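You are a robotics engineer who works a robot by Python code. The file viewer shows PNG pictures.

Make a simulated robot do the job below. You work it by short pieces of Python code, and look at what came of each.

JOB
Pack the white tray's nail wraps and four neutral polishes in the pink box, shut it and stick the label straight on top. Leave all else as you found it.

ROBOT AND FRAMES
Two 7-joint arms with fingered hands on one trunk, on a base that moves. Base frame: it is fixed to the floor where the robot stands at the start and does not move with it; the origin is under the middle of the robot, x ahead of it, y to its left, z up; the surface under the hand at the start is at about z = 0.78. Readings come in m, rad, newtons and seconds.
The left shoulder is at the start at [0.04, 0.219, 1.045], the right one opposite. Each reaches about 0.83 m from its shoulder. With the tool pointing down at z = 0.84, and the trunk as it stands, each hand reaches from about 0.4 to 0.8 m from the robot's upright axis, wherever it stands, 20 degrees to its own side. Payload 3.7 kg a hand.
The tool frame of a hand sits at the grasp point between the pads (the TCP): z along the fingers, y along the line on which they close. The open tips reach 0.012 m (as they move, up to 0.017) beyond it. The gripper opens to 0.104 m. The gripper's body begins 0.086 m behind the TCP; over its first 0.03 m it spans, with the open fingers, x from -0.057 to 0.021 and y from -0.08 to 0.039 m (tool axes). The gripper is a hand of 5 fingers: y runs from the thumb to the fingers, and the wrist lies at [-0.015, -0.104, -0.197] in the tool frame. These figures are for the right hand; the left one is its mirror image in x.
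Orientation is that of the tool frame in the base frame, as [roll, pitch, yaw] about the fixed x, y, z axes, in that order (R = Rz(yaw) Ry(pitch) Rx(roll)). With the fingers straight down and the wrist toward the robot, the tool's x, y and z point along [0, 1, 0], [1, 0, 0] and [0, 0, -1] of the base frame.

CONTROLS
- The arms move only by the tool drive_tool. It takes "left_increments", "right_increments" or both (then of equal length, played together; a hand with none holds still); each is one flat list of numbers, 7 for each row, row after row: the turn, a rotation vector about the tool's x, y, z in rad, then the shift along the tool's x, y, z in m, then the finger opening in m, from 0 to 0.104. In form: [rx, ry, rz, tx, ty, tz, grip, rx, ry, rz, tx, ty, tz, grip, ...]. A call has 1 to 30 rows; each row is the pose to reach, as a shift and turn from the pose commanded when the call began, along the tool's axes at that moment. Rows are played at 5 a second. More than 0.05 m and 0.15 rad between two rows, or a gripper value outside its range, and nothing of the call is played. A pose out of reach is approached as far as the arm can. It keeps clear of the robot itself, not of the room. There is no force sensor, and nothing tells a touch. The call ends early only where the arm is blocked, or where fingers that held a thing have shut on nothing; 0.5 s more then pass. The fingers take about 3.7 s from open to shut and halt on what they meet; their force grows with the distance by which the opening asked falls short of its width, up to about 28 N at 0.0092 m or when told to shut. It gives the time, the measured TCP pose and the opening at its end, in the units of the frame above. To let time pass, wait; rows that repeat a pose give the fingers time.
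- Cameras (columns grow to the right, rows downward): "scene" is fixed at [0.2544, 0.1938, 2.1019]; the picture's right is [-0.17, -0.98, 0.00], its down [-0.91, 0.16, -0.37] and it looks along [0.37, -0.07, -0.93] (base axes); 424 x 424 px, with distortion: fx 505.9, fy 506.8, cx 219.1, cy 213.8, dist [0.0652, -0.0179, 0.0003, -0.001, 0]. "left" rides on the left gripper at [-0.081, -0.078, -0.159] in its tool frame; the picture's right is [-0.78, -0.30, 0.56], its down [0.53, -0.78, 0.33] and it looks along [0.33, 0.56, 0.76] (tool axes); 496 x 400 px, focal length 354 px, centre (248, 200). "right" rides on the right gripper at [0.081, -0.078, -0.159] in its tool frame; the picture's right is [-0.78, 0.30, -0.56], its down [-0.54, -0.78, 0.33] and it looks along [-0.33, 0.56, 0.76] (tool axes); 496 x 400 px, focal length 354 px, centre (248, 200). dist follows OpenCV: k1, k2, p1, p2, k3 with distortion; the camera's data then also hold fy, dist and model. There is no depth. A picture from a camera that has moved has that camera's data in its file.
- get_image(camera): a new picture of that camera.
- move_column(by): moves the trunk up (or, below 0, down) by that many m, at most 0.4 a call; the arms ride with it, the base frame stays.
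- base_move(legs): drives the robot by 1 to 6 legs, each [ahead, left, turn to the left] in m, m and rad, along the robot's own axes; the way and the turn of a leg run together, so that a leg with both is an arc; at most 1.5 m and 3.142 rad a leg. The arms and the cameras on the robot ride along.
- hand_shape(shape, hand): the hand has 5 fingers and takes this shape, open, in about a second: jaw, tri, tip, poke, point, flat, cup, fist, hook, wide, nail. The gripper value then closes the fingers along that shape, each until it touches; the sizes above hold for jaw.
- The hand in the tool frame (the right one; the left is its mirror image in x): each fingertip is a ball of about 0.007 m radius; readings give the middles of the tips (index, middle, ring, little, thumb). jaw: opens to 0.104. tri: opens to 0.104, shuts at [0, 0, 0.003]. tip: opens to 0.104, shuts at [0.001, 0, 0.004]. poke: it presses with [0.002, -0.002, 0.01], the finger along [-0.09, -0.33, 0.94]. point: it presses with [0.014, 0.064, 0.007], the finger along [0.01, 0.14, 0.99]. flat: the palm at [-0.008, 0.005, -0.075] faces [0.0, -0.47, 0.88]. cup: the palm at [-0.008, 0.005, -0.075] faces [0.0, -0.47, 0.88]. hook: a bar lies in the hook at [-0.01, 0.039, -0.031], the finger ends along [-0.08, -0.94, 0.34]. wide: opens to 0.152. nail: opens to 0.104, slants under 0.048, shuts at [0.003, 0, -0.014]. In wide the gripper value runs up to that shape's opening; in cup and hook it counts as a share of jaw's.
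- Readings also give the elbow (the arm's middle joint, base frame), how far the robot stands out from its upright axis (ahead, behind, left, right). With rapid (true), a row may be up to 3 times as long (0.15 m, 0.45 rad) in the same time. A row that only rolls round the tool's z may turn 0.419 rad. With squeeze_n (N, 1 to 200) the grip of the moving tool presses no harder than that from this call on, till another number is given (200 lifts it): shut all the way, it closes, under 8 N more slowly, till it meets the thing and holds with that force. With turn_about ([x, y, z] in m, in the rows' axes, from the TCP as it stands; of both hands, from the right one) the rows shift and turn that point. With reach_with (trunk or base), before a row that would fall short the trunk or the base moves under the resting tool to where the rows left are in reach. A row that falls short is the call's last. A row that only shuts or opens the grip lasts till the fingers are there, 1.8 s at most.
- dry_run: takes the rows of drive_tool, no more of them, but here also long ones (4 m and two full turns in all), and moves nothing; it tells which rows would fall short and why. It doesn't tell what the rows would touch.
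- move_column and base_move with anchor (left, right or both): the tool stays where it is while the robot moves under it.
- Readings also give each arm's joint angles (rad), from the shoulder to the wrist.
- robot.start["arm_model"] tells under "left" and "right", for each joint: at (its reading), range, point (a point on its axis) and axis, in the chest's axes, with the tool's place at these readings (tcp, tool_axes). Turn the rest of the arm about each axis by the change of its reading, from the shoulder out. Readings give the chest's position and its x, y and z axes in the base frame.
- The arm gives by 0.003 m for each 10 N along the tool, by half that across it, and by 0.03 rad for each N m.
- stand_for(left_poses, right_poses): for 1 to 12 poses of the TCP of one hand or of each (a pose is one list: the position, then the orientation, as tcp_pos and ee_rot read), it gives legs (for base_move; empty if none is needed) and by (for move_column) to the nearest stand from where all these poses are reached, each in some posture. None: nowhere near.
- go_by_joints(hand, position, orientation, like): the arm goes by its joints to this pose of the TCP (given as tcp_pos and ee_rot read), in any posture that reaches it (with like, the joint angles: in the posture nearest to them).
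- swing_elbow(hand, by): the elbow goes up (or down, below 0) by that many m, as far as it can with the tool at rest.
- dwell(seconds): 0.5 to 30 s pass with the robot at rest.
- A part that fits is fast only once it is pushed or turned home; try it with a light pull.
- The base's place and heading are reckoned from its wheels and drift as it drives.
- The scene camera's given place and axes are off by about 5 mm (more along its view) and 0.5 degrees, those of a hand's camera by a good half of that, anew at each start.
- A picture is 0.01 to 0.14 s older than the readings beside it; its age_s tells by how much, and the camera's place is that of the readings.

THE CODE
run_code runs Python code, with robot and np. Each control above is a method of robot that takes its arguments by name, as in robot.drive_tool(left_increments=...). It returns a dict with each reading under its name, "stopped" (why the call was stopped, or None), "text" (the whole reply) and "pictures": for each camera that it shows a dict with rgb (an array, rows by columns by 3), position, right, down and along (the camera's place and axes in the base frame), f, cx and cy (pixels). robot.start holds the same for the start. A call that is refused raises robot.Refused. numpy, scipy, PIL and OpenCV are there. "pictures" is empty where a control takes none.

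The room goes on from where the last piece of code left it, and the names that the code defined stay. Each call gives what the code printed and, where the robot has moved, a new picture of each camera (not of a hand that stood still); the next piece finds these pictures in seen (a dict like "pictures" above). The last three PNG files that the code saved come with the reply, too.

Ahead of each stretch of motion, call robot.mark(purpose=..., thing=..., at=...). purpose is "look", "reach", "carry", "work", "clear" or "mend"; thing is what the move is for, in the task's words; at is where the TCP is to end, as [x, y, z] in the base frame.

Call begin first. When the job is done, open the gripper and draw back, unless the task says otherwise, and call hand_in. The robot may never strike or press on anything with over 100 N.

Request:
begin()

```text
The code runs in /workdir/runs/start0.
clock: 0.0
left_tcp_pos: [0.525, 0.1537, 0.9097]
left_ee_rot: [-3.139, -0.001, 1.572]
left_finger_gap: 0.1039
left_shape: jaw
left_fingertips: [[-0.0057, 0.0574, 0.0032], [0.0114, 0.0592, 0.0043], [0.0282, 0.0604, 0.0005], [0.0428, 0.0566, -0.0183], [0.0001, -0.0588, 0.0017]]
left_joint angles: [0.941, 0.316, -0.442, 1.902, 0.447, -2.009, 0.565]
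left_elbow: [0.2984, 0.309, 0.8796]
right_tcp_pos: [0.4431, -0.2423, 0.8927]
right_ee_rot: [-3.138, -0.001, 1.568]
right_finger_gap: 0.1036
right_shape: jaw
right_fingertips: [[0.0061, 0.0575, 0.0036], [-0.0109, 0.0588, 0.0041], [-0.0276, 0.0589, -0.0001], [-0.0435, 0.0567, -0.0187], [-0.0004, -0.0591, 0.0017]]
right_joint angles: [1.176, 1.091, -0.929, 2.236, 1.042, -1.574, 0.995]
right_elbow: [0.1949, -0.4911, 0.9943]
trunk travel left (down, up): [-0.282, 0.189]
robot x, y, heading: [0.0053, 0.0019, 0.003]
stands out: [0.601, 0.406, 0.378, 0.568]
chest position: [0.0019, -0.0011, 1.044]
chest axes: [[1.0, 0.0, -0.0016], [0.0, 1.0, 0.0008], [0.0016, -0.0008, 1.0]]
at 0 s; pictures: scene, right, left
```

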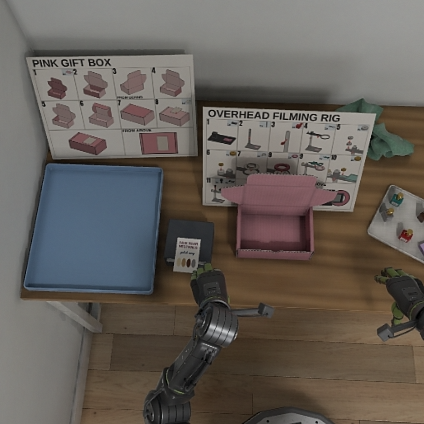

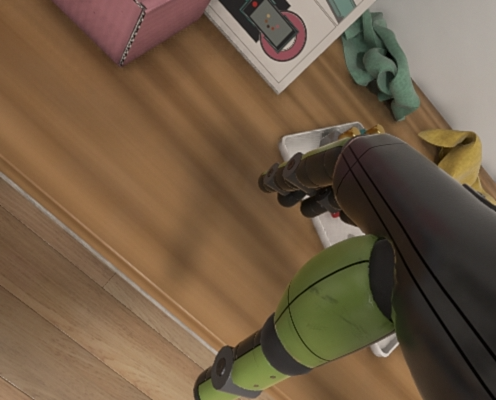

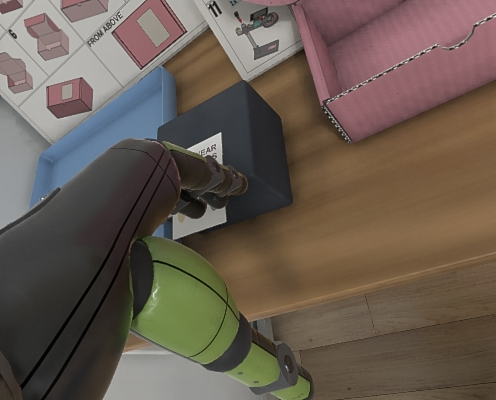

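```python
from PIL import Image
import cv2, json
S=robot.start
print(S.keys())
for k,v in S['pictures'].items():
    print(k,{a:(b if a!='rgb' else b.shape) for a,b in v.items()})
print(S['arm_model'])
def save(rgb,name,box=None,s=3):
    im=Image.fromarray(rgb)
    if box: im=im.crop(box)
    im=im.resize((int(im.width*s),int(im.height*s)),Image.LANCZOS); im.save(name)
r=S['pictures']['scene']['rgb']
save(r,'a.png',None,3)
save(r,'b.png',(15,45,205,170),7)
save(r,'c.png',(200,100,424,300),6)
```

```text
dict_keys(['stopped', 'text', 'clock', 'left_tcp_pos', 'left_ee_rot', 'left_finger_gap', 'left_shape', 'left_fingertips', 'left_joint angles', 'left_elbow', 'right_tcp_pos', 'right_ee_rot', 'right_finger_gap', 'right_shape', 'right_fingertips', 'right_joint angles', 'right_elbow', 'trunk travel left (down, up)', 'robot x, y, heading', 'stands out', 'chest position', 'chest axes', 'pictures', 'arm_model'])
scene {'position': array([0.2544, 0.1938, 2.1019]), 'right': array([-0.1745, -0.9847,  0.    ]), 'down': array([-0.9138,  0.1619, -0.3725]), 'along': array([ 0.3668, -0.065 , -0.928 ]), 'f': 505.9, 'cx': 219.1, 'cy': 213.8, 'fy': 506.8, 'dist': array([ 0.0652, -0.0179,  0.0003, -0.001 ,  0.    ]), 'model': 'radial', 'age_s': 0.104, 'rgb': (424, 424, 3)}
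right {'position': array([ 0.3657, -0.1617,  1.0537]), 'right': array([ 0.2974, -0.7769,  0.5549]), 'down': array([-0.7786, -0.5338, -0.33  ]), 'along': array([ 0.5526, -0.3339, -0.7636]), 'f': 354.0, 'cx': 248.0, 'cy': 200.0, 'age_s': 0.09, 'rgb': (400, 496, 3)}
left {'position': array([0.4469, 0.0738, 1.0693]), 'right': array([-0.2967, -0.775 , -0.558 ]), 'down': array([-0.7777,  0.5352, -0.3299]), 'along': array([ 0.5543,  0.336 , -0.7615]), 'f': 354.0, 'cx': 248.0, 'cy': 200.0, 'age_s': 0.107, 'rgb': (400, 496, 3)}
{'left': {'at': [0.94073, 0.31503, -0.44227, 1.90276, 0.44715, -2.00957, 0.56601], 'range': [[-1.15192, 2.96706], [-0.40143, 2.56563], [-2.56563, 2.56563], [0.03491, 2.51327], [-2.86234, 2.86234], [-2.00713, 2.00713], [-3.00197, 3.00197]], 'point': [[0.0384, 0.1515, 0.0005], [0.0384, 0.22, 0.0005], [0.1116, 0.2494, -0.0527], [0.2951, 0.31, -0.1639], [0.3469, 0.2678, -0.0952], [0.4172, 0.1712, 0.0641], [0.4504, 0.1712, 0.0202]], 'axis': [[0.0, -1.0, 0.0008], [0.5879, 0.0007, 0.8089], [-0.7691, -0.3094, 0.5592], [-0.0251, -0.8597, -0.5101], [-0.3531, 0.485, -0.8001], [-0.4271, -0.8444, -0.3234], [-0.6036, -0.0001, 0.7973]], 'slides': [False, False, False, False, False, False, False], 'tcp': [0.5221, 0.1562, -0.1329], 'tool_axes': [[-0.0006, 1.0, -0.0003], [1.0, 0.0006, 0.0022], [0.0022, -0.0003, -1.0]]}, 'right': {'at': [1.17653, 1.09066, -0.92852, 2.23629, 1.04214, -1.57411, 0.99554], 'range': [[-1.15192, 2.96706], [-0.40143, 2.56563], [-2.56563, 2.56563], [0.03491, 2.51327], [-2.86234, 2.86234], [-2.00713, 2.00713], [-3.00197, 3.00197]], 'point': [[0.0384, -0.1498, 0.0008], [0.0384, -0.2183, 0.0008], [0.079, -0.3027, -0.0159], [0.1914, -0.4923, -0.0494], [0.2497, -0.4231, -0.0178], [0.3359, -0.2561, 0.0479], [0.369, -0.2561, 0.0041]], 'axis': [[0.0, -1.0,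 0.0008], [-0.3827, -0.0008, -0.9239], [0.4267, -0.8871, -0.176], [-0.1844, -0.2759, 0.9433], [0.433, 0.8388, 0.33], [0.6688, -0.5444, 0.5062], [0.6029, -0.0012, -0.7978]], 'slides': [False, False, False, False, False, False, False], 'tcp': [0.4406, -0.2413, -0.1492], 'tool_axes': [[0.0011, 1.0, -0.0007], [1.0, -0.0011, 0.0014], [0.0014, -0.0007, -1.0]]}}
at 0 s; pictures: a.png, b.png, c.png
```

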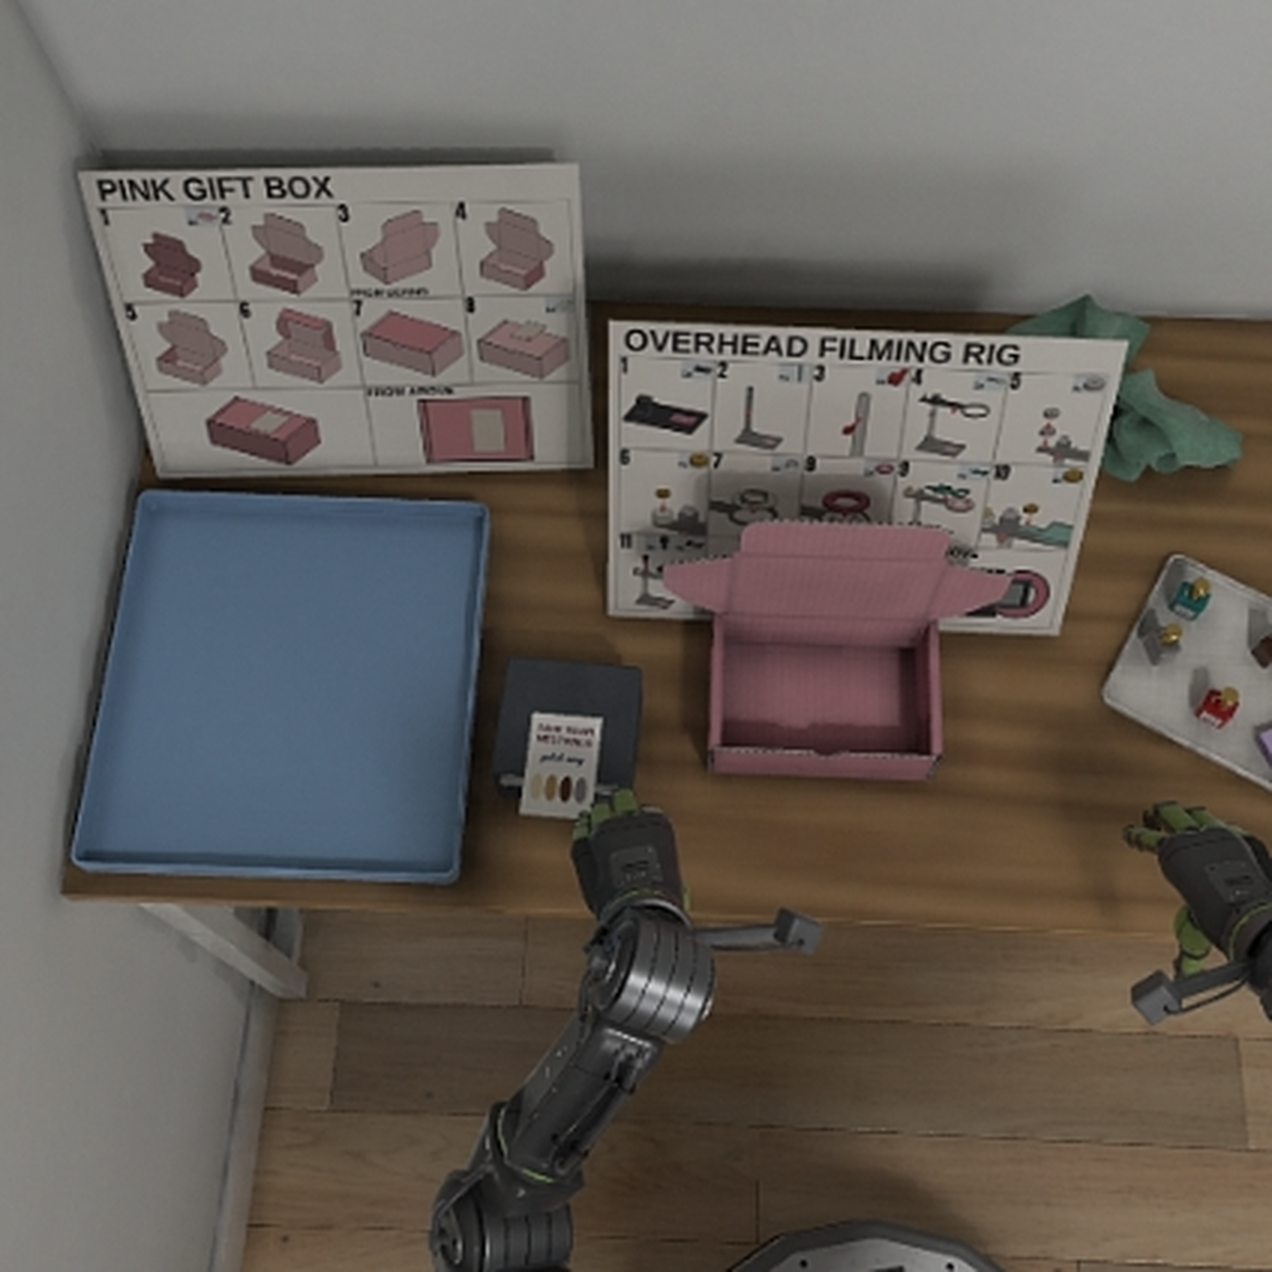

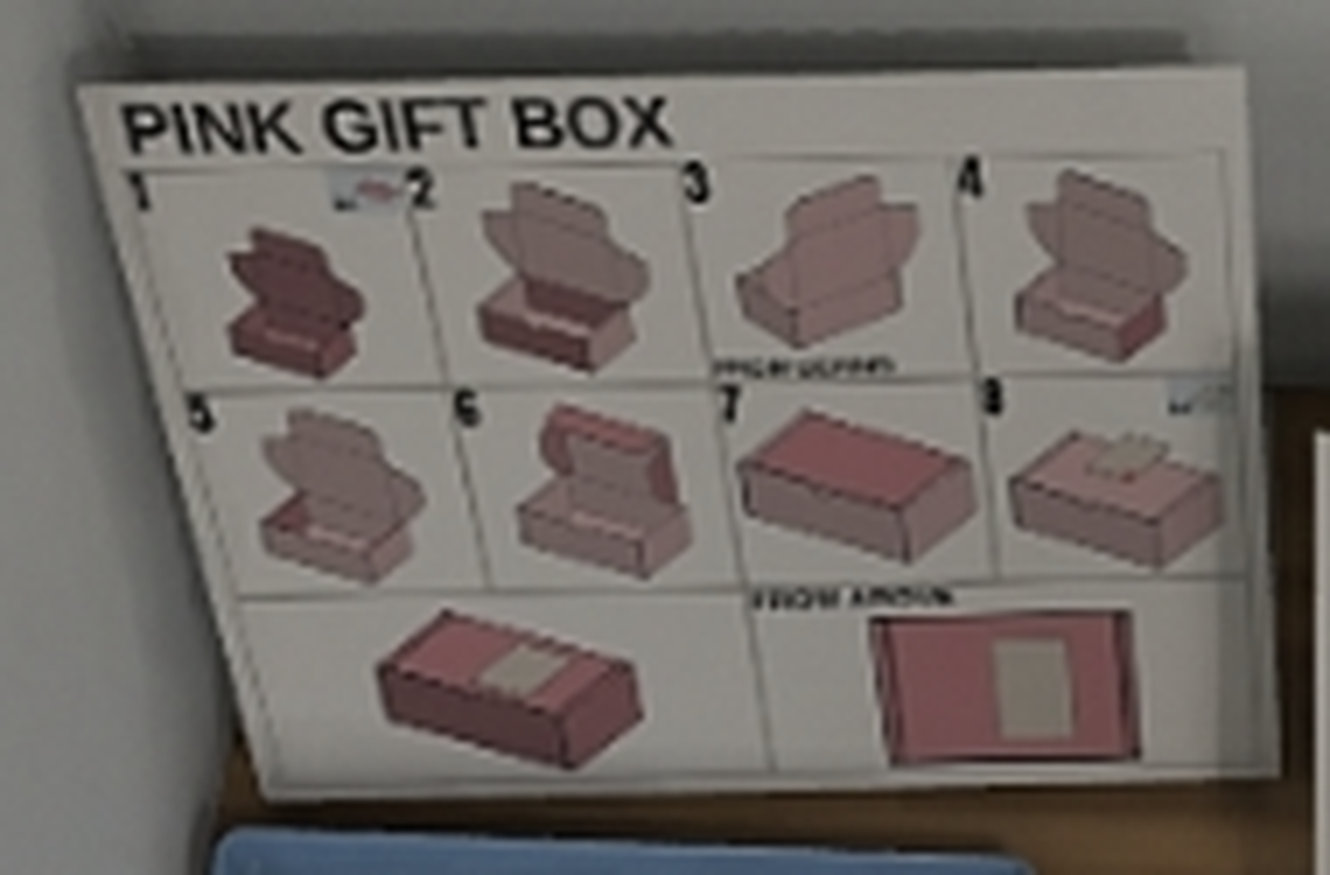

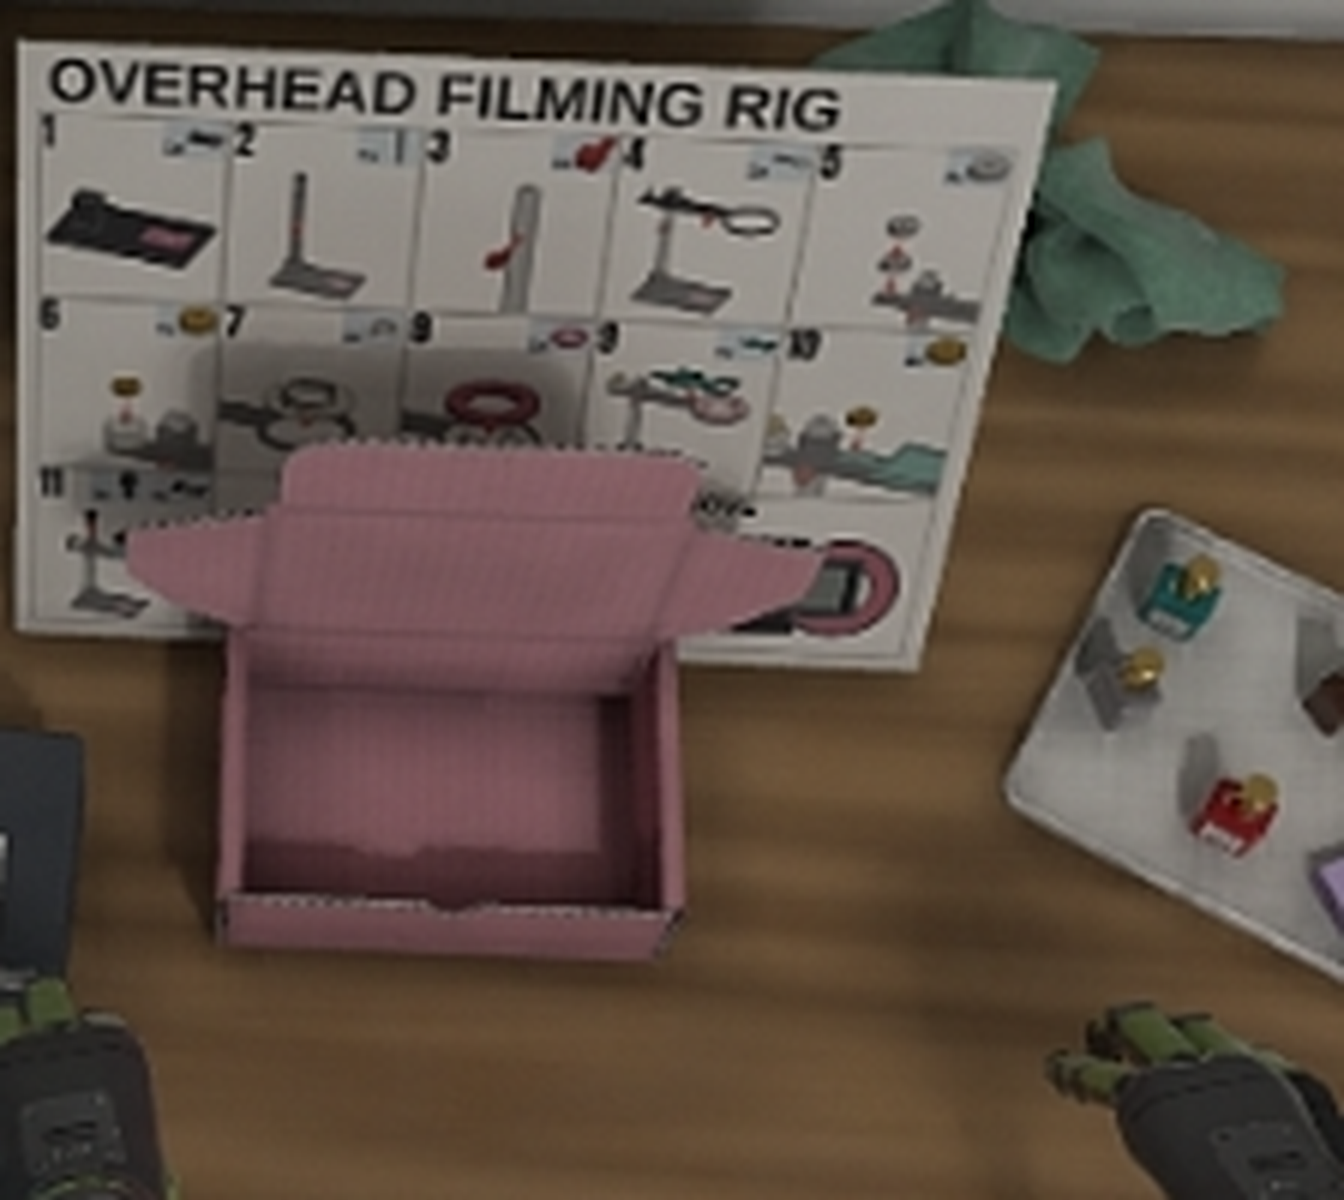

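```python
from scipy.spatial.transform import Rotation as Rot
def ray(p,u,v):
    f=p['f']; fy=p.get('fy',f)
    if 'dist' in p:
        K=np.array([[f,0,p['cx']],[0,fy,p['cy']],[0,0,1]])
        x,y=cv2.undistortPoints(np.array([[[u,v]]],float),K,np.array(p['dist']))[0,0]
    else:
        x=(u-p['cx'])/f; y=(v-p['cy'])/f
    d=x*np.array(p['right'])+y*np.array(p['down'])+np.array(p['along'])
    return np.array(p['position']),d/np.linalg.norm(d)
def onz(p,u,v,z):
    o,d=ray(p,u,v); return o+d*(z-o[2])/d[2]
def proj(p,X):
    X=np.atleast_2d(X)-np.array(p['position'])
    x=X@np.array(p['right']); y=X@np.array(p['down']); z=X@np.array(p['along'])
    x=x/z;y=y/z
    if 'dist' in p:
        k1,k2,p1,p2,k3=p['dist']; r2=x*x+y*y; s=1+k1*r2+k2*r2*r2+k3*r2**3
        x,y=x*s+2*p1*x*y+p2*(r2+2*x*x), y*s+p1*(r2+2*y*y)+2*p2*x*y
    return np.c_[x*p['f']+p['cx'],y*p.get('fy',p['f'])+p['cy']]
def tri(*obs):
    A=np.zeros((3,3));b=np.zeros(3);L=[]
    for p,u,v in obs:
        o,d=ray(p,u,v); M=np.eye(3)-np.outer(d,d); A+=M;b+=M@o;L.append((o,M))
    X=np.linalg.solve(A,b)
    return X,[round(float(np.linalg.norm(M@(X-o))),4) for o,M in L]
np.set_printoptions(precision=4,suppress=True)
P0=S['pictures']
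from PIL import ImageDraw
def zoom(p,name,box=None,s=4,step=10,pts=None,gain=1.0):
    rgb=p['rgb'] if isinstance(p,dict) else p
    if gain!=1: rgb=np.clip(rgb.astype(float)*gain,0,255).astype(np.uint8)
    if box is None: box=(0,0,rgb.shape[1],rgb.shape[0])
    im=Image.fromarray(rgb).crop(box); im=im.resize((int(im.width*s),int(im.height*s)),Image.BICUBIC)
    d=ImageDraw.Draw(im)
    # pixel centres at integer coordinates
    T=lambda u,v:((u-box[0]+0.5)*s,(v-box[1]+0.5)*s)
    if step:
        for u in range(-(-box[0]//step)*step,box[2],step):
            x,_=T(u,0); d.line([(x,0),(x,8)],fill=(255,255,0)); d.text((x+2,8),str(u),fill=(255,255,0))
            for v in range(-(-box[1]//step)*step,box[3],step):
                x,y=T(u,v); d.rectangle([x-.5,y-.5,x+.5,y+.5],fill=(0,255,255))
        for v in range(-(-box[1]//step)*step,box[3],step):
            _,y=T(0,v); d.line([(0,y),(8,y)],fill=(255,255,0)); d.text((10,y-5),str(v),fill=(255,255,0))
    if pts is not None:
        for line in pts:
            q=[T(*a) for a in proj(p,np.array(line))]
            if len(q)==1: d.ellipse([q[0][0]-3,q[0][1]-3,q[0][0]+3,q[0][1]+3],outline=(0,255,0))
            else: d.line(q,fill=(0,255,0))
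    im.save(name)
def avgimg(cam,n=6):
    ps=[robot.get_image(camera=cam)['pictures'][cam] for i in range(n)]
    p=dict(ps[-1]); p['rgb']=np.mean([q['rgb'].astype(float) for q in ps],0).round().astype(np.uint8); return p
sc0=avgimg('scene'); l0=avgimg('left',3); r0=avgimg('right',3)
zoom(sc0,'a.png',(155,160,345,285),7,gain=1.4)
zoom(l0,'b.png',(130,0,496,260),3.6,20,gain=1.3)
zoom(r0,'c.png',(0,0,496,400),2.6,20,gain=1.2)
```

```text
at 0 s; pictures: a.png, b.png, c.png
```

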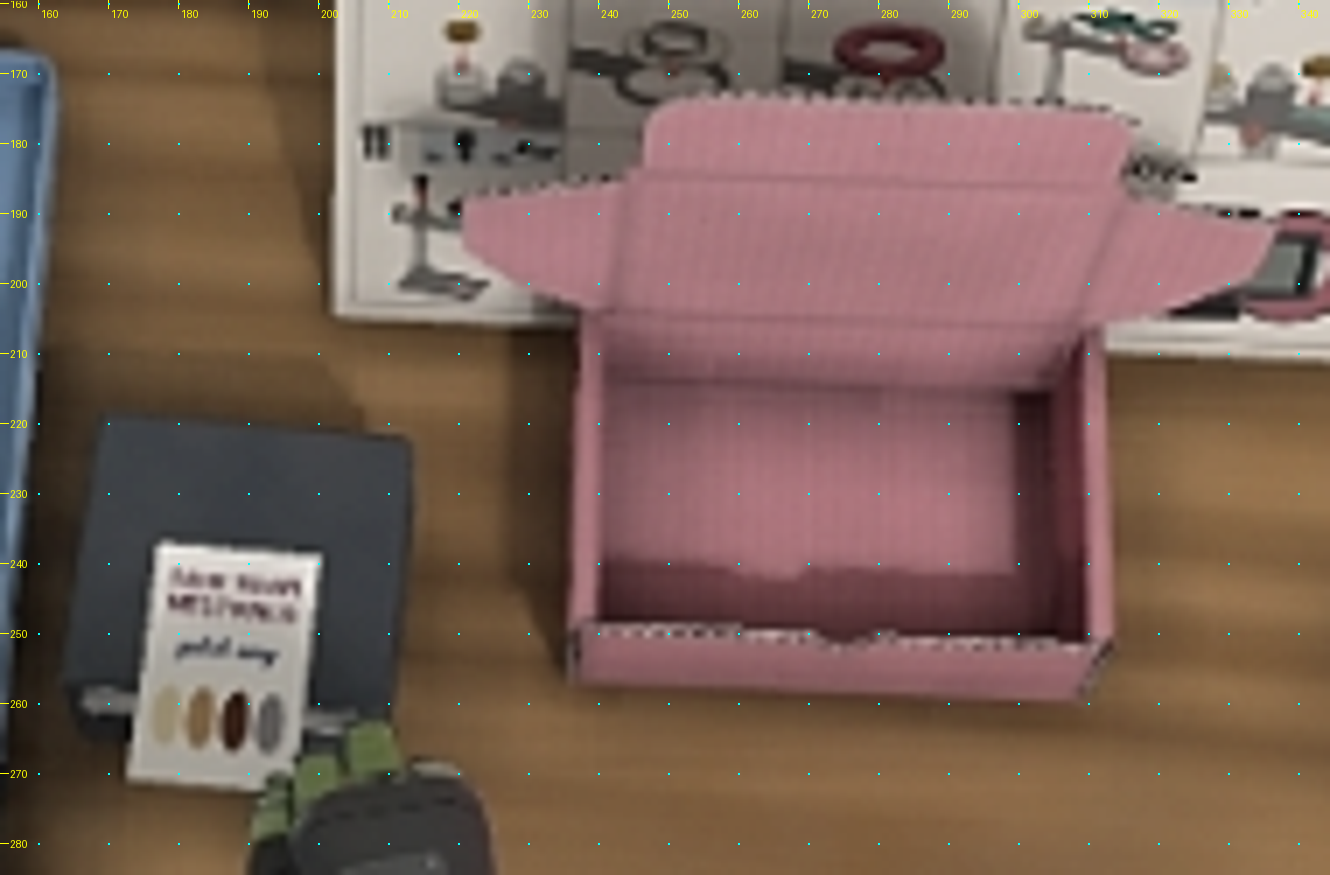

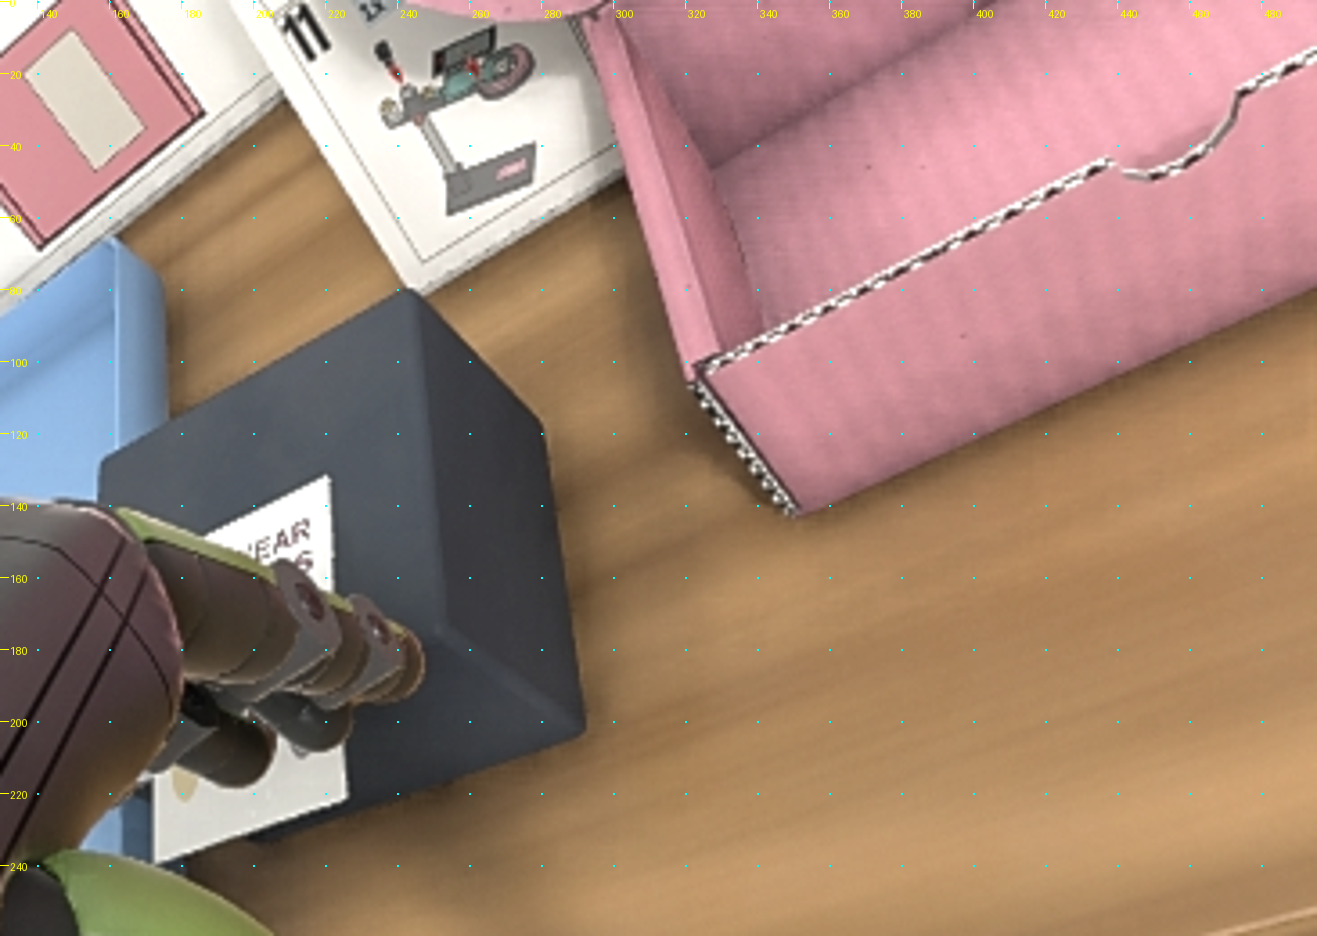

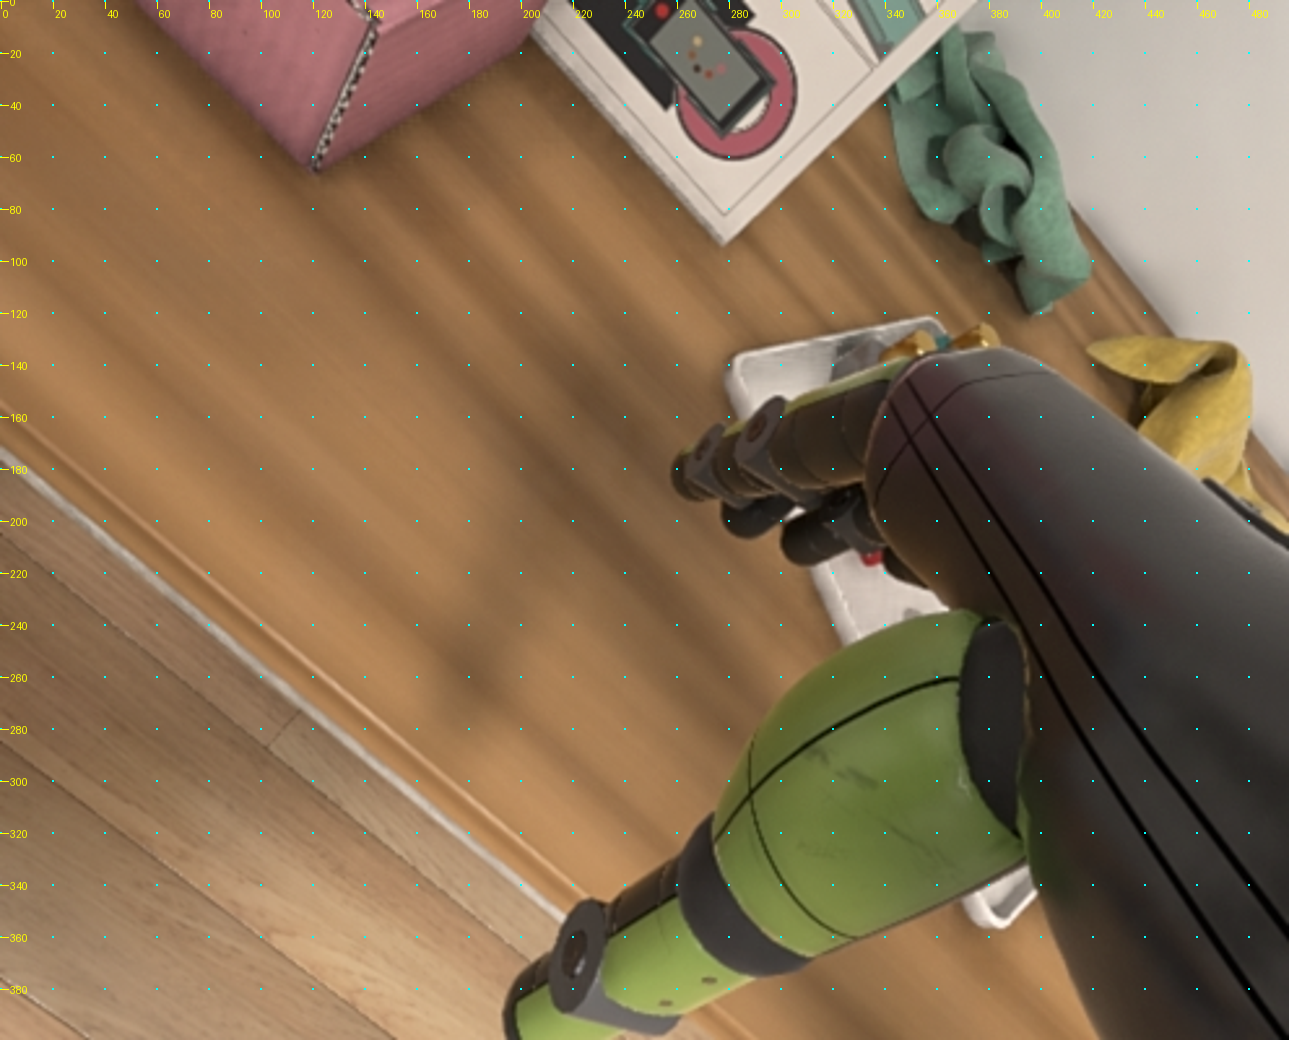

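```python
print('box FL bottom',tri((sc0,236,256.5),(l0,350.5,143)))
print('box FL top',tri((sc0,236,248),(l0,321,102)))
print('box FR bottom',tri((sc0,308.5,259.5),(r0,120.5,66.5)))
print('box FR top',tri((sc0,313,251.5),(r0,144,9)))
print('notch L',tri((sc0,270,250),(l0,438,44)))
print('notch R',tri((sc0,280,250.5),(l0,474,25)))
print('inner BL floor',tri((sc0,241,213.8),(l0,327,47)))
print('block BR top',tri((sc0,213.5,222),(l0,244,79)))
print('block BL top',tri((sc0,169.3,218.5),(l0,157.5,127)))
print('label BR',tri((sc0,200.5,238.6),(l0,220.5,131.5)))
print('label FL',tri((sc0,172.6,271),(l0,172,239)))
print('label FR',tri((sc0,197,273),(l0,225.5,221.5)))
print('sheet BL',tri((sc0,202,205),(l0,246,82)))
print('sheet BR',tri((sc0,352.5,211),(r0,278,94)))
print('tray corner',tri((sc0,367.3,231.5),(r0,280,137)),tri((sc0,391.5,184.5),(r0,359,122)))
for n,(u,v) in dict(tabFL=(21,298),tabFR=(380,309),tabBR=(420,106),tabBL=(200,100)).items(): print(n,onz(sc0,u,v,0.78))
zoom(sc0,'a.png',(350,170,424,280),11,gain=1.4)
zoom(l0,'b.png',(0,0,210,170),6,0,gain=1.1)
zoom(sc0,'c.png',(20,50,200,165),7.5,0,gain=1.5)
```

```text
box FL bottom (array([0.6447, 0.08  , 0.7807]), [0.0024, 0.0024])
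box FL top (array([0.6483, 0.0805, 0.8465]), [0.0013, 0.0013])
box FR bottom (array([ 0.6027, -0.1139,  0.7841]), [0.0007, 0.0007])
box FR top (array([ 0.6025, -0.1133,  0.8538]), [0.0004, 0.0004])
notch L (array([ 0.6299, -0.0061,  0.8417]), [0.0015, 0.0015])
notch R (array([ 0.6254, -0.0304,  0.8402]), [0.003, 0.003])
inner BL floor (array([0.7646, 0.0442, 0.7833]), [0.0033, 0.0033])
block BR top (array([0.7275, 0.1269, 0.8513]), [0.0021, 0.0021])
block BL top (array([0.7571, 0.2391, 0.8537]), [0.0008, 0.0008])
label BR (array([0.686 , 0.1679, 0.8557]), [0.0019, 0.0019])
label FL (array([0.6137, 0.2497, 0.8568]), [0.0, 0.0])
label FR (array([0.5957, 0.1905, 0.8598]), [0.0013, 0.0013])
sheet BL (array([0.8115, 0.1452, 0.7798]), [0.001, 0.001])
sheet BR (array([ 0.7177, -0.2667,  0.7858]), [0.0009, 0.0009])
tray corner (array([ 0.6489, -0.2854,  0.7958]), [0.0017, 0.0017]) (array([ 0.7736, -0.3924,  0.7958]), [0.0011, 0.0011])
tabFL [0.6343 0.6515 0.78  ]
tabFR [ 0.4419 -0.2643  0.78  ]
tabBR [ 1.0175 -0.5622  0.78  ]
tabBL [1.1589 0.0933 0.78  ]
at 0 s; pictures: a.png, b.png, c.png
```

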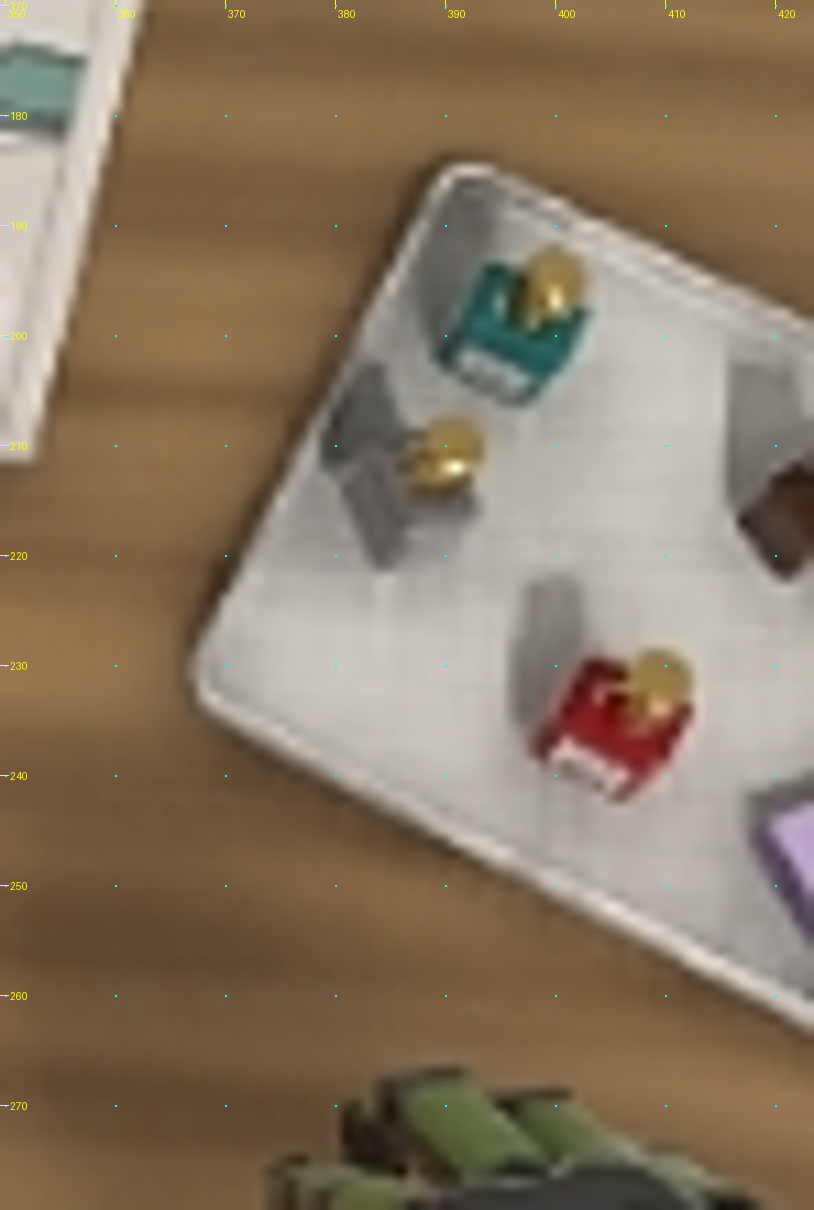

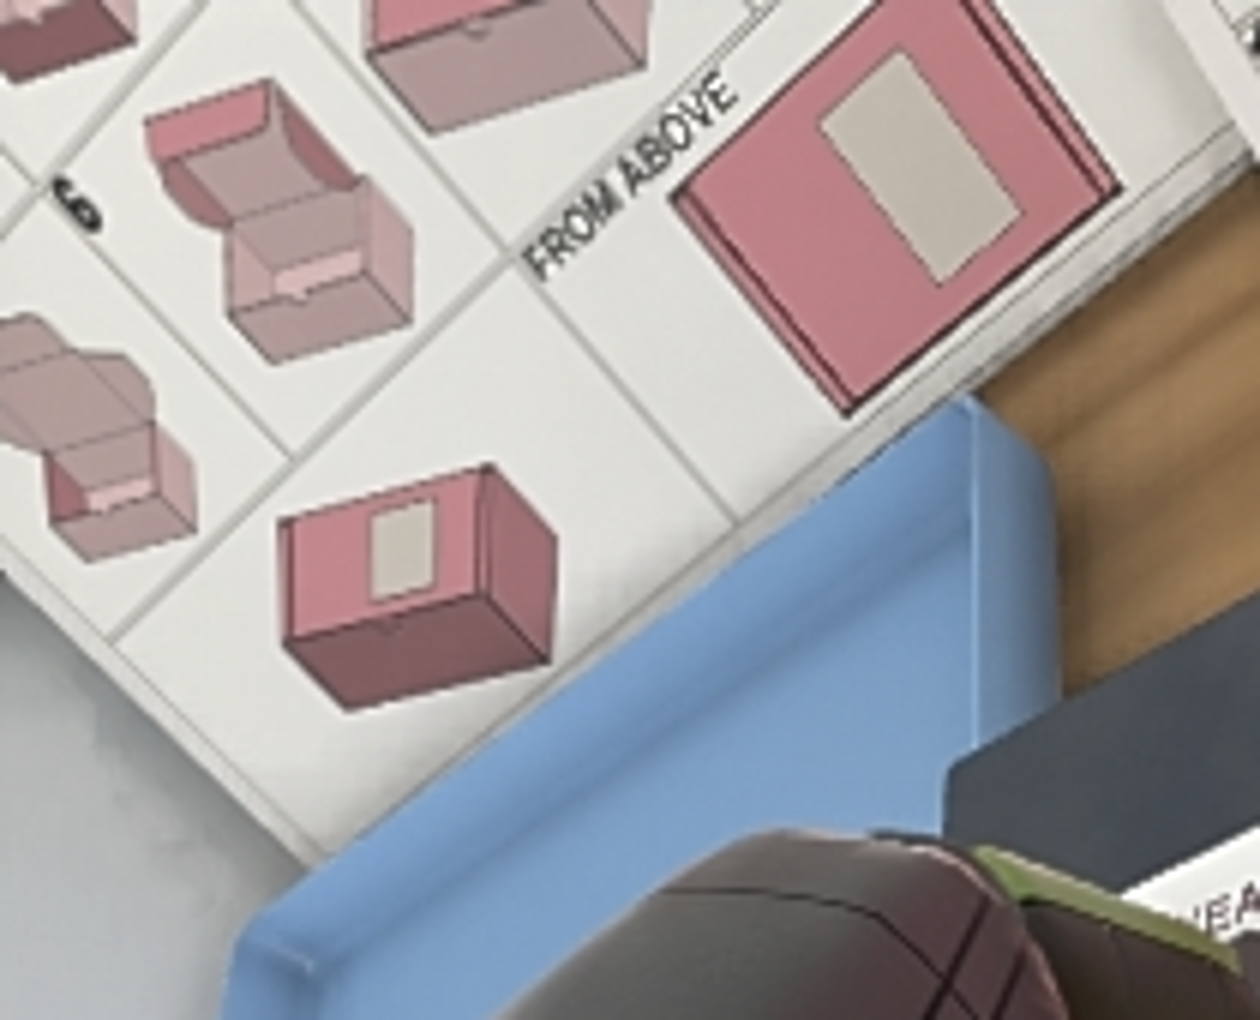

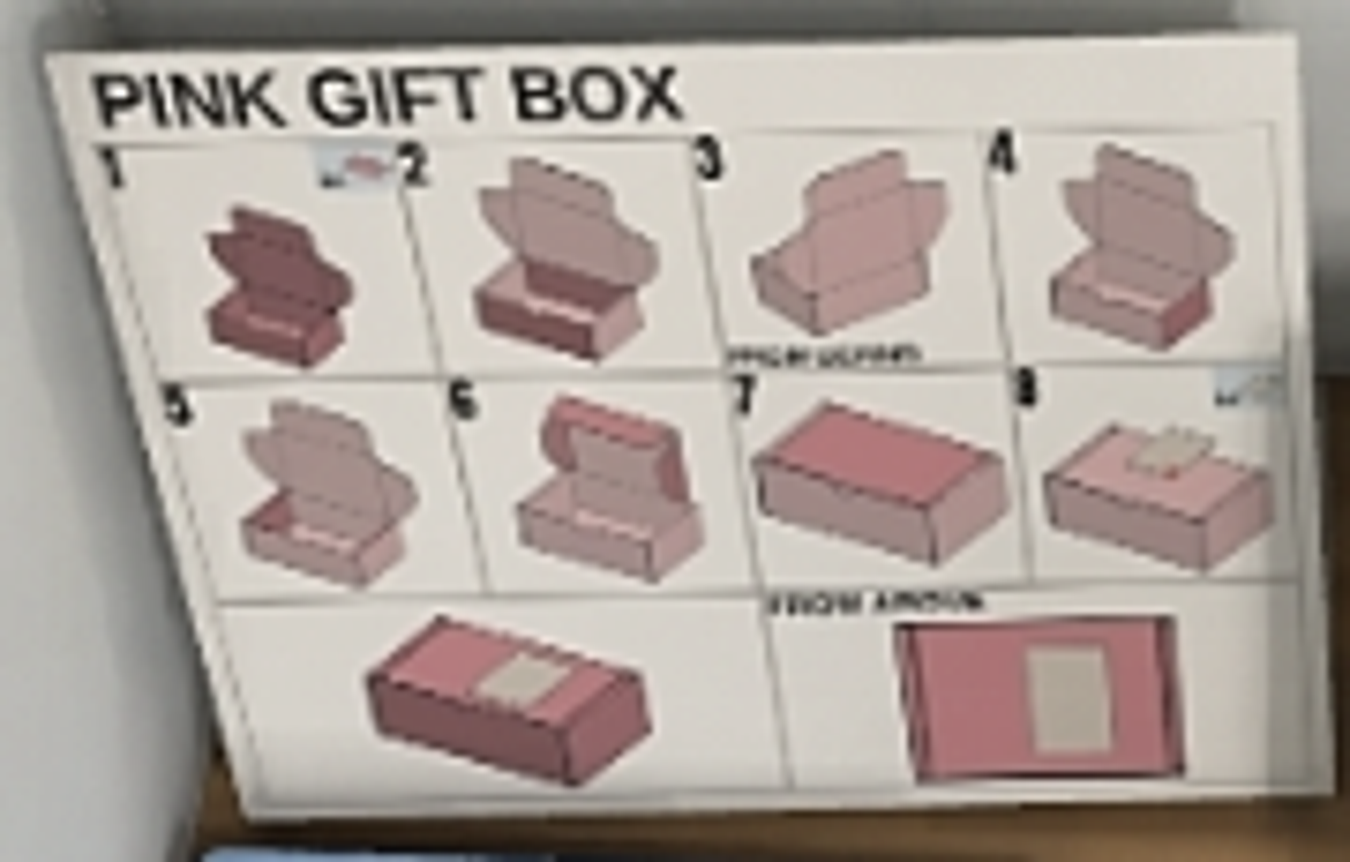

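```python
from scipy.optimize import least_squares
from scipy.spatial.transform import Slerp
AM=S['arm_model']
def fk(h,q,pts=False):
    m=AM[h]; R=np.eye(3); t=np.zeros(3); P=[]
    for i in range(7):
        a=np.array(m['axis'][i]); a=a/np.linalg.norm(a); p=np.array(m['point'][i])
        P.append(R@p+t)
        th=q[i]-m['at'][i]; K=np.array([[0,-a[2],a[1]],[a[2],0,-a[0]],[-a[1],a[0],0]])
        Ri=np.eye(3)+np.sin(th)*K+(1-np.cos(th))*K@K
        t=t+R@(p-Ri@p); R=R@Ri
    pos=R@np.array(m['tcp'])+t; Rt=R@np.array(m['tool_axes']).T
    return (pos,Rt,np.array(P)) if pts else (pos,Rt)
def Rz(d): return Rot.from_euler('z',d,degrees=True).as_matrix()
def Ry(d): return Rot.from_euler('y',d,degrees=True).as_matrix()
def Rx(d): return Rot.from_euler('x',d,degrees=True).as_matrix()
DOWN=np.array([[0,1,0],[1,0,0],[0,0,-1.]]).T
def ik(h,pos,R,chest,q0=None):
    cp,cR=chest; p=cR.T@(np.array(pos)-cp); Rc=cR.T@R
    rg=np.array(AM[h]['range']); q0=np.clip(np.array(q0 if q0 is not None else AM[h]['at']),rg[:,0]+.02,rg[:,1]-.02)
    def f(q):
        a,b=fk(h,q); return np.r_[a-p,0.3*Rot.from_matrix(b@Rc.T).as_rotvec(),0.002*(q-q0)]
    s=least_squares(f,q0,bounds=(rg[:,0]+.01,rg[:,1]-.01),max_nfev=60)
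    return s.x,float(np.linalg.norm(s.fun[:6]))
st=S
def pose(h,s=None):
    s=s or st
    return np.array(s[h+'_tcp_pos']),Rot.from_euler('xyz',s[h+'_ee_rot']).as_matrix()
def chest(s=None):
    s=s or st
    return np.array(s['chest position']),np.array(s['chest axes']).T
def p6(p,R): return [float(x) for x in np.r_[p,Rot.from_matrix(R).as_euler('xyz')]]
print('grey cap',tri((sc0,390.5,210.5),(r0,355,130)))
print('teal cap',tri((sc0,400,195.3),(r0,380,127)))
print('tray FR corner',onz(r0,383,357,0.796))
for n,(u,v,z) in dict(red=(409.5,231.5,.84),brown=(421,219,.79),wr=(420,244,.80),trayF=(423,262,.796)).items(): print(n,onz(sc0,u,v,z))
for z in (0.1,0.2,0.3,0.4): print('base front',onz(sc0,290,407,z))
for base in [(0,0,0,0),(0.06,-0.08,-12,0.1),(0.1,-0.1,-12,0.12),(0.1,0.0,-12,0.12),(0.12,0.05,-20,0.12)]:
    ch=(np.array([base[0],base[1],1.044+base[3]]),Rz(base[2]))
    out=[]
    for p,y in [((0.69,-0.35,0.83),-40),((0.68,-0.47,0.83),-40),((0.58,-0.6,0.83),-40),((0.58,-0.6,0.95),-40),((0.57,-0.45,0.79),-40),((0.72,0.03,0.83),-12),((0.72,0.03,0.92),-12),((0.72,0.03,0.83),60),((0.68,-0.07,0.8),78)]:
        q,e=ik('right',p,Rz(y)@DOWN,ch); out.append(round(e,3))
    print(base,out)
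```

```text
grey cap (array([ 0.6815, -0.3462,  0.8433]), [0.0007, 0.0007])
teal cap (array([ 0.7197, -0.3836,  0.8438]), [0.0012, 0.0012])
tray FR corner [ 0.484  -0.4816  0.796 ]
red [ 0.6165 -0.3791  0.84  ]
brown [ 0.6606 -0.444   0.79  ]
wr [ 0.589  -0.4135  0.8   ]
trayF [ 0.5406 -0.4069  0.796 ]
base front [ 0.2501 -0.0698  0.1   ]
base front [ 0.2503 -0.0566  0.2   ]
base front [ 0.2505 -0.0434  0.3   ]
base front [ 0.2507 -0.0303  0.4   ]
(0, 0, 0, 0) [0.0, 0.0, 0.0, 0.0, 0.0, 0.016, 0.019, 0.04, 0.021]
(0.06, -0.08, -12, 0.1) [0.0, 0.0, 0.0, 0.0, 0.0, 0.066, 0.059, 0.061, 0.032]
(0.1, -0.1, -12, 0.12) [0.0, 0.0, 0.0, 0.0, 0.0, 0.058, 0.05, 0.043, 0.009]
(0.1, 0.0, -12, 0.12) [0.0, 0.0, 0.0, 0.0, 0.0, 0.0, 0.0, 0.01, 0.0]
(0.12, 0.05, -20, 0.12) [0.0, 0.0, 0.0, 0.0, 0.0, 0.0, 0.0, 0.01, 0.003]
at 0 s; pictures: none, as the robot has not moved
```

```python
def margin(h,q):
    rg=np.array(AM[h]['range']); m=np.minimum(q-rg[:,0],rg[:,1]-q); return round(float(m.min()),2),int(m.argmin())
for base in [(0.11,0.05,-12,0.06),(0.11,0.05,-12,0.12),(0.11,0.02,-12,0.12),(0.11,0.08,-12,0.12),(0.13,0.06,-12,0.12),(0.09,0.06,-12,0.12)]:
    ch=(np.array([base[0],base[1],1.044+base[3]]),Rz(base[2]))
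    out=[]
    for p,y in [((0.69,-0.35,0.83),-40),((0.68,-0.47,0.83),-40),((0.6,-0.57,0.83),-40),((0.6,-0.57,0.83),-12),((0.57,-0.45,0.79),-40),((0.72,0.03,0.83),-12),((0.72,0.03,0.92),-12),((0.72,0.03,0.83),30),((0.68,-0.07,0.8),78)]:
        q,e=ik('right',p,Rz(y)@DOWN,ch); out.append((round(e,3),margin('right',q)))
    q,e=ik('left',*pose('left'),ch)
    print(base,out,'L',round(e,3),margin('left',q))
print(robot.stand_for(right_poses=[p6((0.6,-0.57,0.83),Rz(-40)@DOWN),p6((0.72,0.03,0.83),Rz(-12)@DOWN),p6((0.72,0.03,0.93),Rz(-12)@DOWN)],left_poses=[p6(*pose('left'))]))
```

```text
(0.11, 0.05, -12, 0.06) [(0.0, (0.66, 5)), (0.0, (0.85, 5)), (0.0, (0.95, 5)), (0.0, (0.92, 3)), (0.0, (0.81, 5)), (0.0, (0.26, 1)), (0.0, (0.26, 1)), (0.0, (0.38, 1)), (0.0, (0.49, 1))] L 0.0 (0.01, 5)
(0.11, 0.05, -12, 0.12) [(0.0, (0.78, 5)), (0.0, (0.9, 3)), (0.0, (1.0, 3)), (0.0, (0.83, 3)), (0.0, (0.93, 5)), (0.0, (0.23, 1)), (0.0, (0.26, 1)), (0.0, (0.35, 1)), (0.0, (0.43, 1))] L 0.0 (0.01, 5)
(0.11, 0.02, -12, 0.12) [(0.0, (0.73, 5)), (0.0, (0.93, 5)), (0.0, (1.03, 5)), (0.0, (0.99, 3)), (0.0, (0.86, 5)), (0.0, (0.13, 1)), (0.0, (0.17, 1)), (0.0, (0.27, 1)), (0.0, (0.38, 1))] L 0.0 (0.01, 5)
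(0.11, 0.08, -12, 0.12) [(0.0, (0.83, 5)), (0.0, (0.78, 3)), (0.0, (0.84, 3)), (0.0, (0.6, 3)), (0.0, (1.0, 5)), (0.0, (0.32, 1)), (0.0, (0.35, 1)), (0.0, (0.43, 1)), (0.0, (0.47, 1))] L 0.0 (0.01, 5)
(0.13, 0.06, -12, 0.12) [(0.0, (0.76, 5)), (0.0, (0.97, 5)), (0.0, (1.06, 3)), (0.0, (0.88, 3)), (0.0, (0.95, 5)), (0.0, (0.32, 1)), (0.0, (0.34, 1)), (0.0, (0.45, 1)), (0.0, (0.54, 1))] L 0.0 (0.01, 5)
(0.09, 0.06, -12, 0.12) [(0.0, (0.84, 5)), (0.0, (0.7, 3)), (0.0, (0.82, 3)), (0.0, (0.61, 3)), (0.0, (0.96, 5)), (0.0, (0.19, 1)), (0.0, (0.24, 1)), (0.0, (0.3, 1)), (0.002, (0.15, 3))] L 0.0 (0.01, 5)
{'stopped': None, 'text': 'legs: [[0.15, 0.075, 0.0]]\nby: 0.0', 'legs': [[0.15, 0.075, 0.0]], 'by': 0.0, 'pictures': {}}
at 0 s; pictures: scene
```

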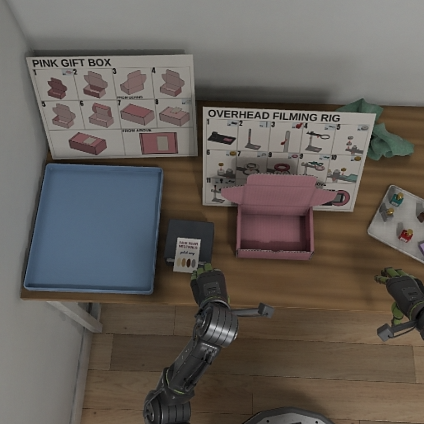

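```python
def show(r,hs=('left','right')):
    global st
    if 'left_tcp_pos' in r: st=r
    print('t',r.get('clock'),'stopped:',r['stopped'])
    for h in hs: print(' ',h,r[h+'_tcp_pos'],r[h+'_ee_rot'],'gap',r[h+'_finger_gap'],'q',r[h+'_joint angles'])
robot.mark(purpose='reach',thing='white tray',at=[0.49,-0.26,0.99])
r=robot.move_column(by=0.10,anchor='left'); show(r)
r=robot.base_move(legs=[[0.097,0.079,-0.212]],anchor='left'); show(r); print(r['text'])
```

```text
t 2.1 stopped: None
  left [0.5243, 0.155, 0.9082] [-3.139, -0.001, 1.572] gap 0.1039 q [0.7, 0.365, -0.494, 1.916, 0.353, -1.775, 0.579]
  right [0.4431, -0.2419, 0.992] [-3.137, -0.001, 1.568] gap 0.1036 q [1.182, 1.091, -0.935, 2.236, 1.044, -1.573, 0.998]
t 5.3 stopped: None
  left [0.5221, 0.1547, 0.9109] [3.138, -0.003, 1.571] gap 0.1039 q [0.689, 0.679, -0.763, 2.421, 0.471, -2.009, 1.203]
  right [0.4847, -0.2617, 0.9929] [-3.137, -0.002, 1.359] gap 0.1036 q [1.182, 1.093, -0.935, 2.236, 1.044, -1.569, 0.997]
clock: 5.3
left_tcp_pos: [0.5221, 0.1547, 0.9109]
left_ee_rot: [3.138, -0.003, 1.571]
left_finger_gap: 0.1039
left_shape: jaw
left_fingertips: [[-0.0057, 0.0574, 0.0032], [0.0114, 0.0592, 0.0043], [0.0282, 0.0604, 0.0005], [0.0428, 0.0566, -0.0183], [0.0001, -0.0588, 0.0017]]
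left_joint angles: [0.689, 0.679, -0.763, 2.421, 0.471, -2.009, 1.203]
left_elbow: [0.3969, 0.4245, 0.9555]
right_tcp_pos: [0.4847, -0.2617, 0.9929]
right_ee_rot: [-3.137, -0.002, 1.359]
right_finger_gap: 0.1036
right_shape: jaw
right_fingertips: [[0.0061, 0.0575, 0.0036], [-0.0109, 0.0588, 0.0041], [-0.0276, 0.0589, -0.0001], [-0.0435, 0.0567, -0.0187], [-0.0004, -0.0591, 0.0017]]
right_joint angles: [1.182, 1.093, -0.935, 2.236, 1.044, -1.569, 0.997]
right_elbow: [0.1888, -0.4545, 1.0964]
trunk travel left (down, up): [-0.382, 0.089]
robot x, y, heading: [0.1001, 0.0642, -0.208]
stands out: [0.519, 0.355, 0.483, 0.568]
chest position: [0.1036, 0.0659, 1.1449]
chest axes: [[0.9781, -0.2082, -0.0012], [0.2082, 0.9781, 0.0006], [0.0011, -0.0009, 1.0]]
at 5 s; pictures: scene, right
```

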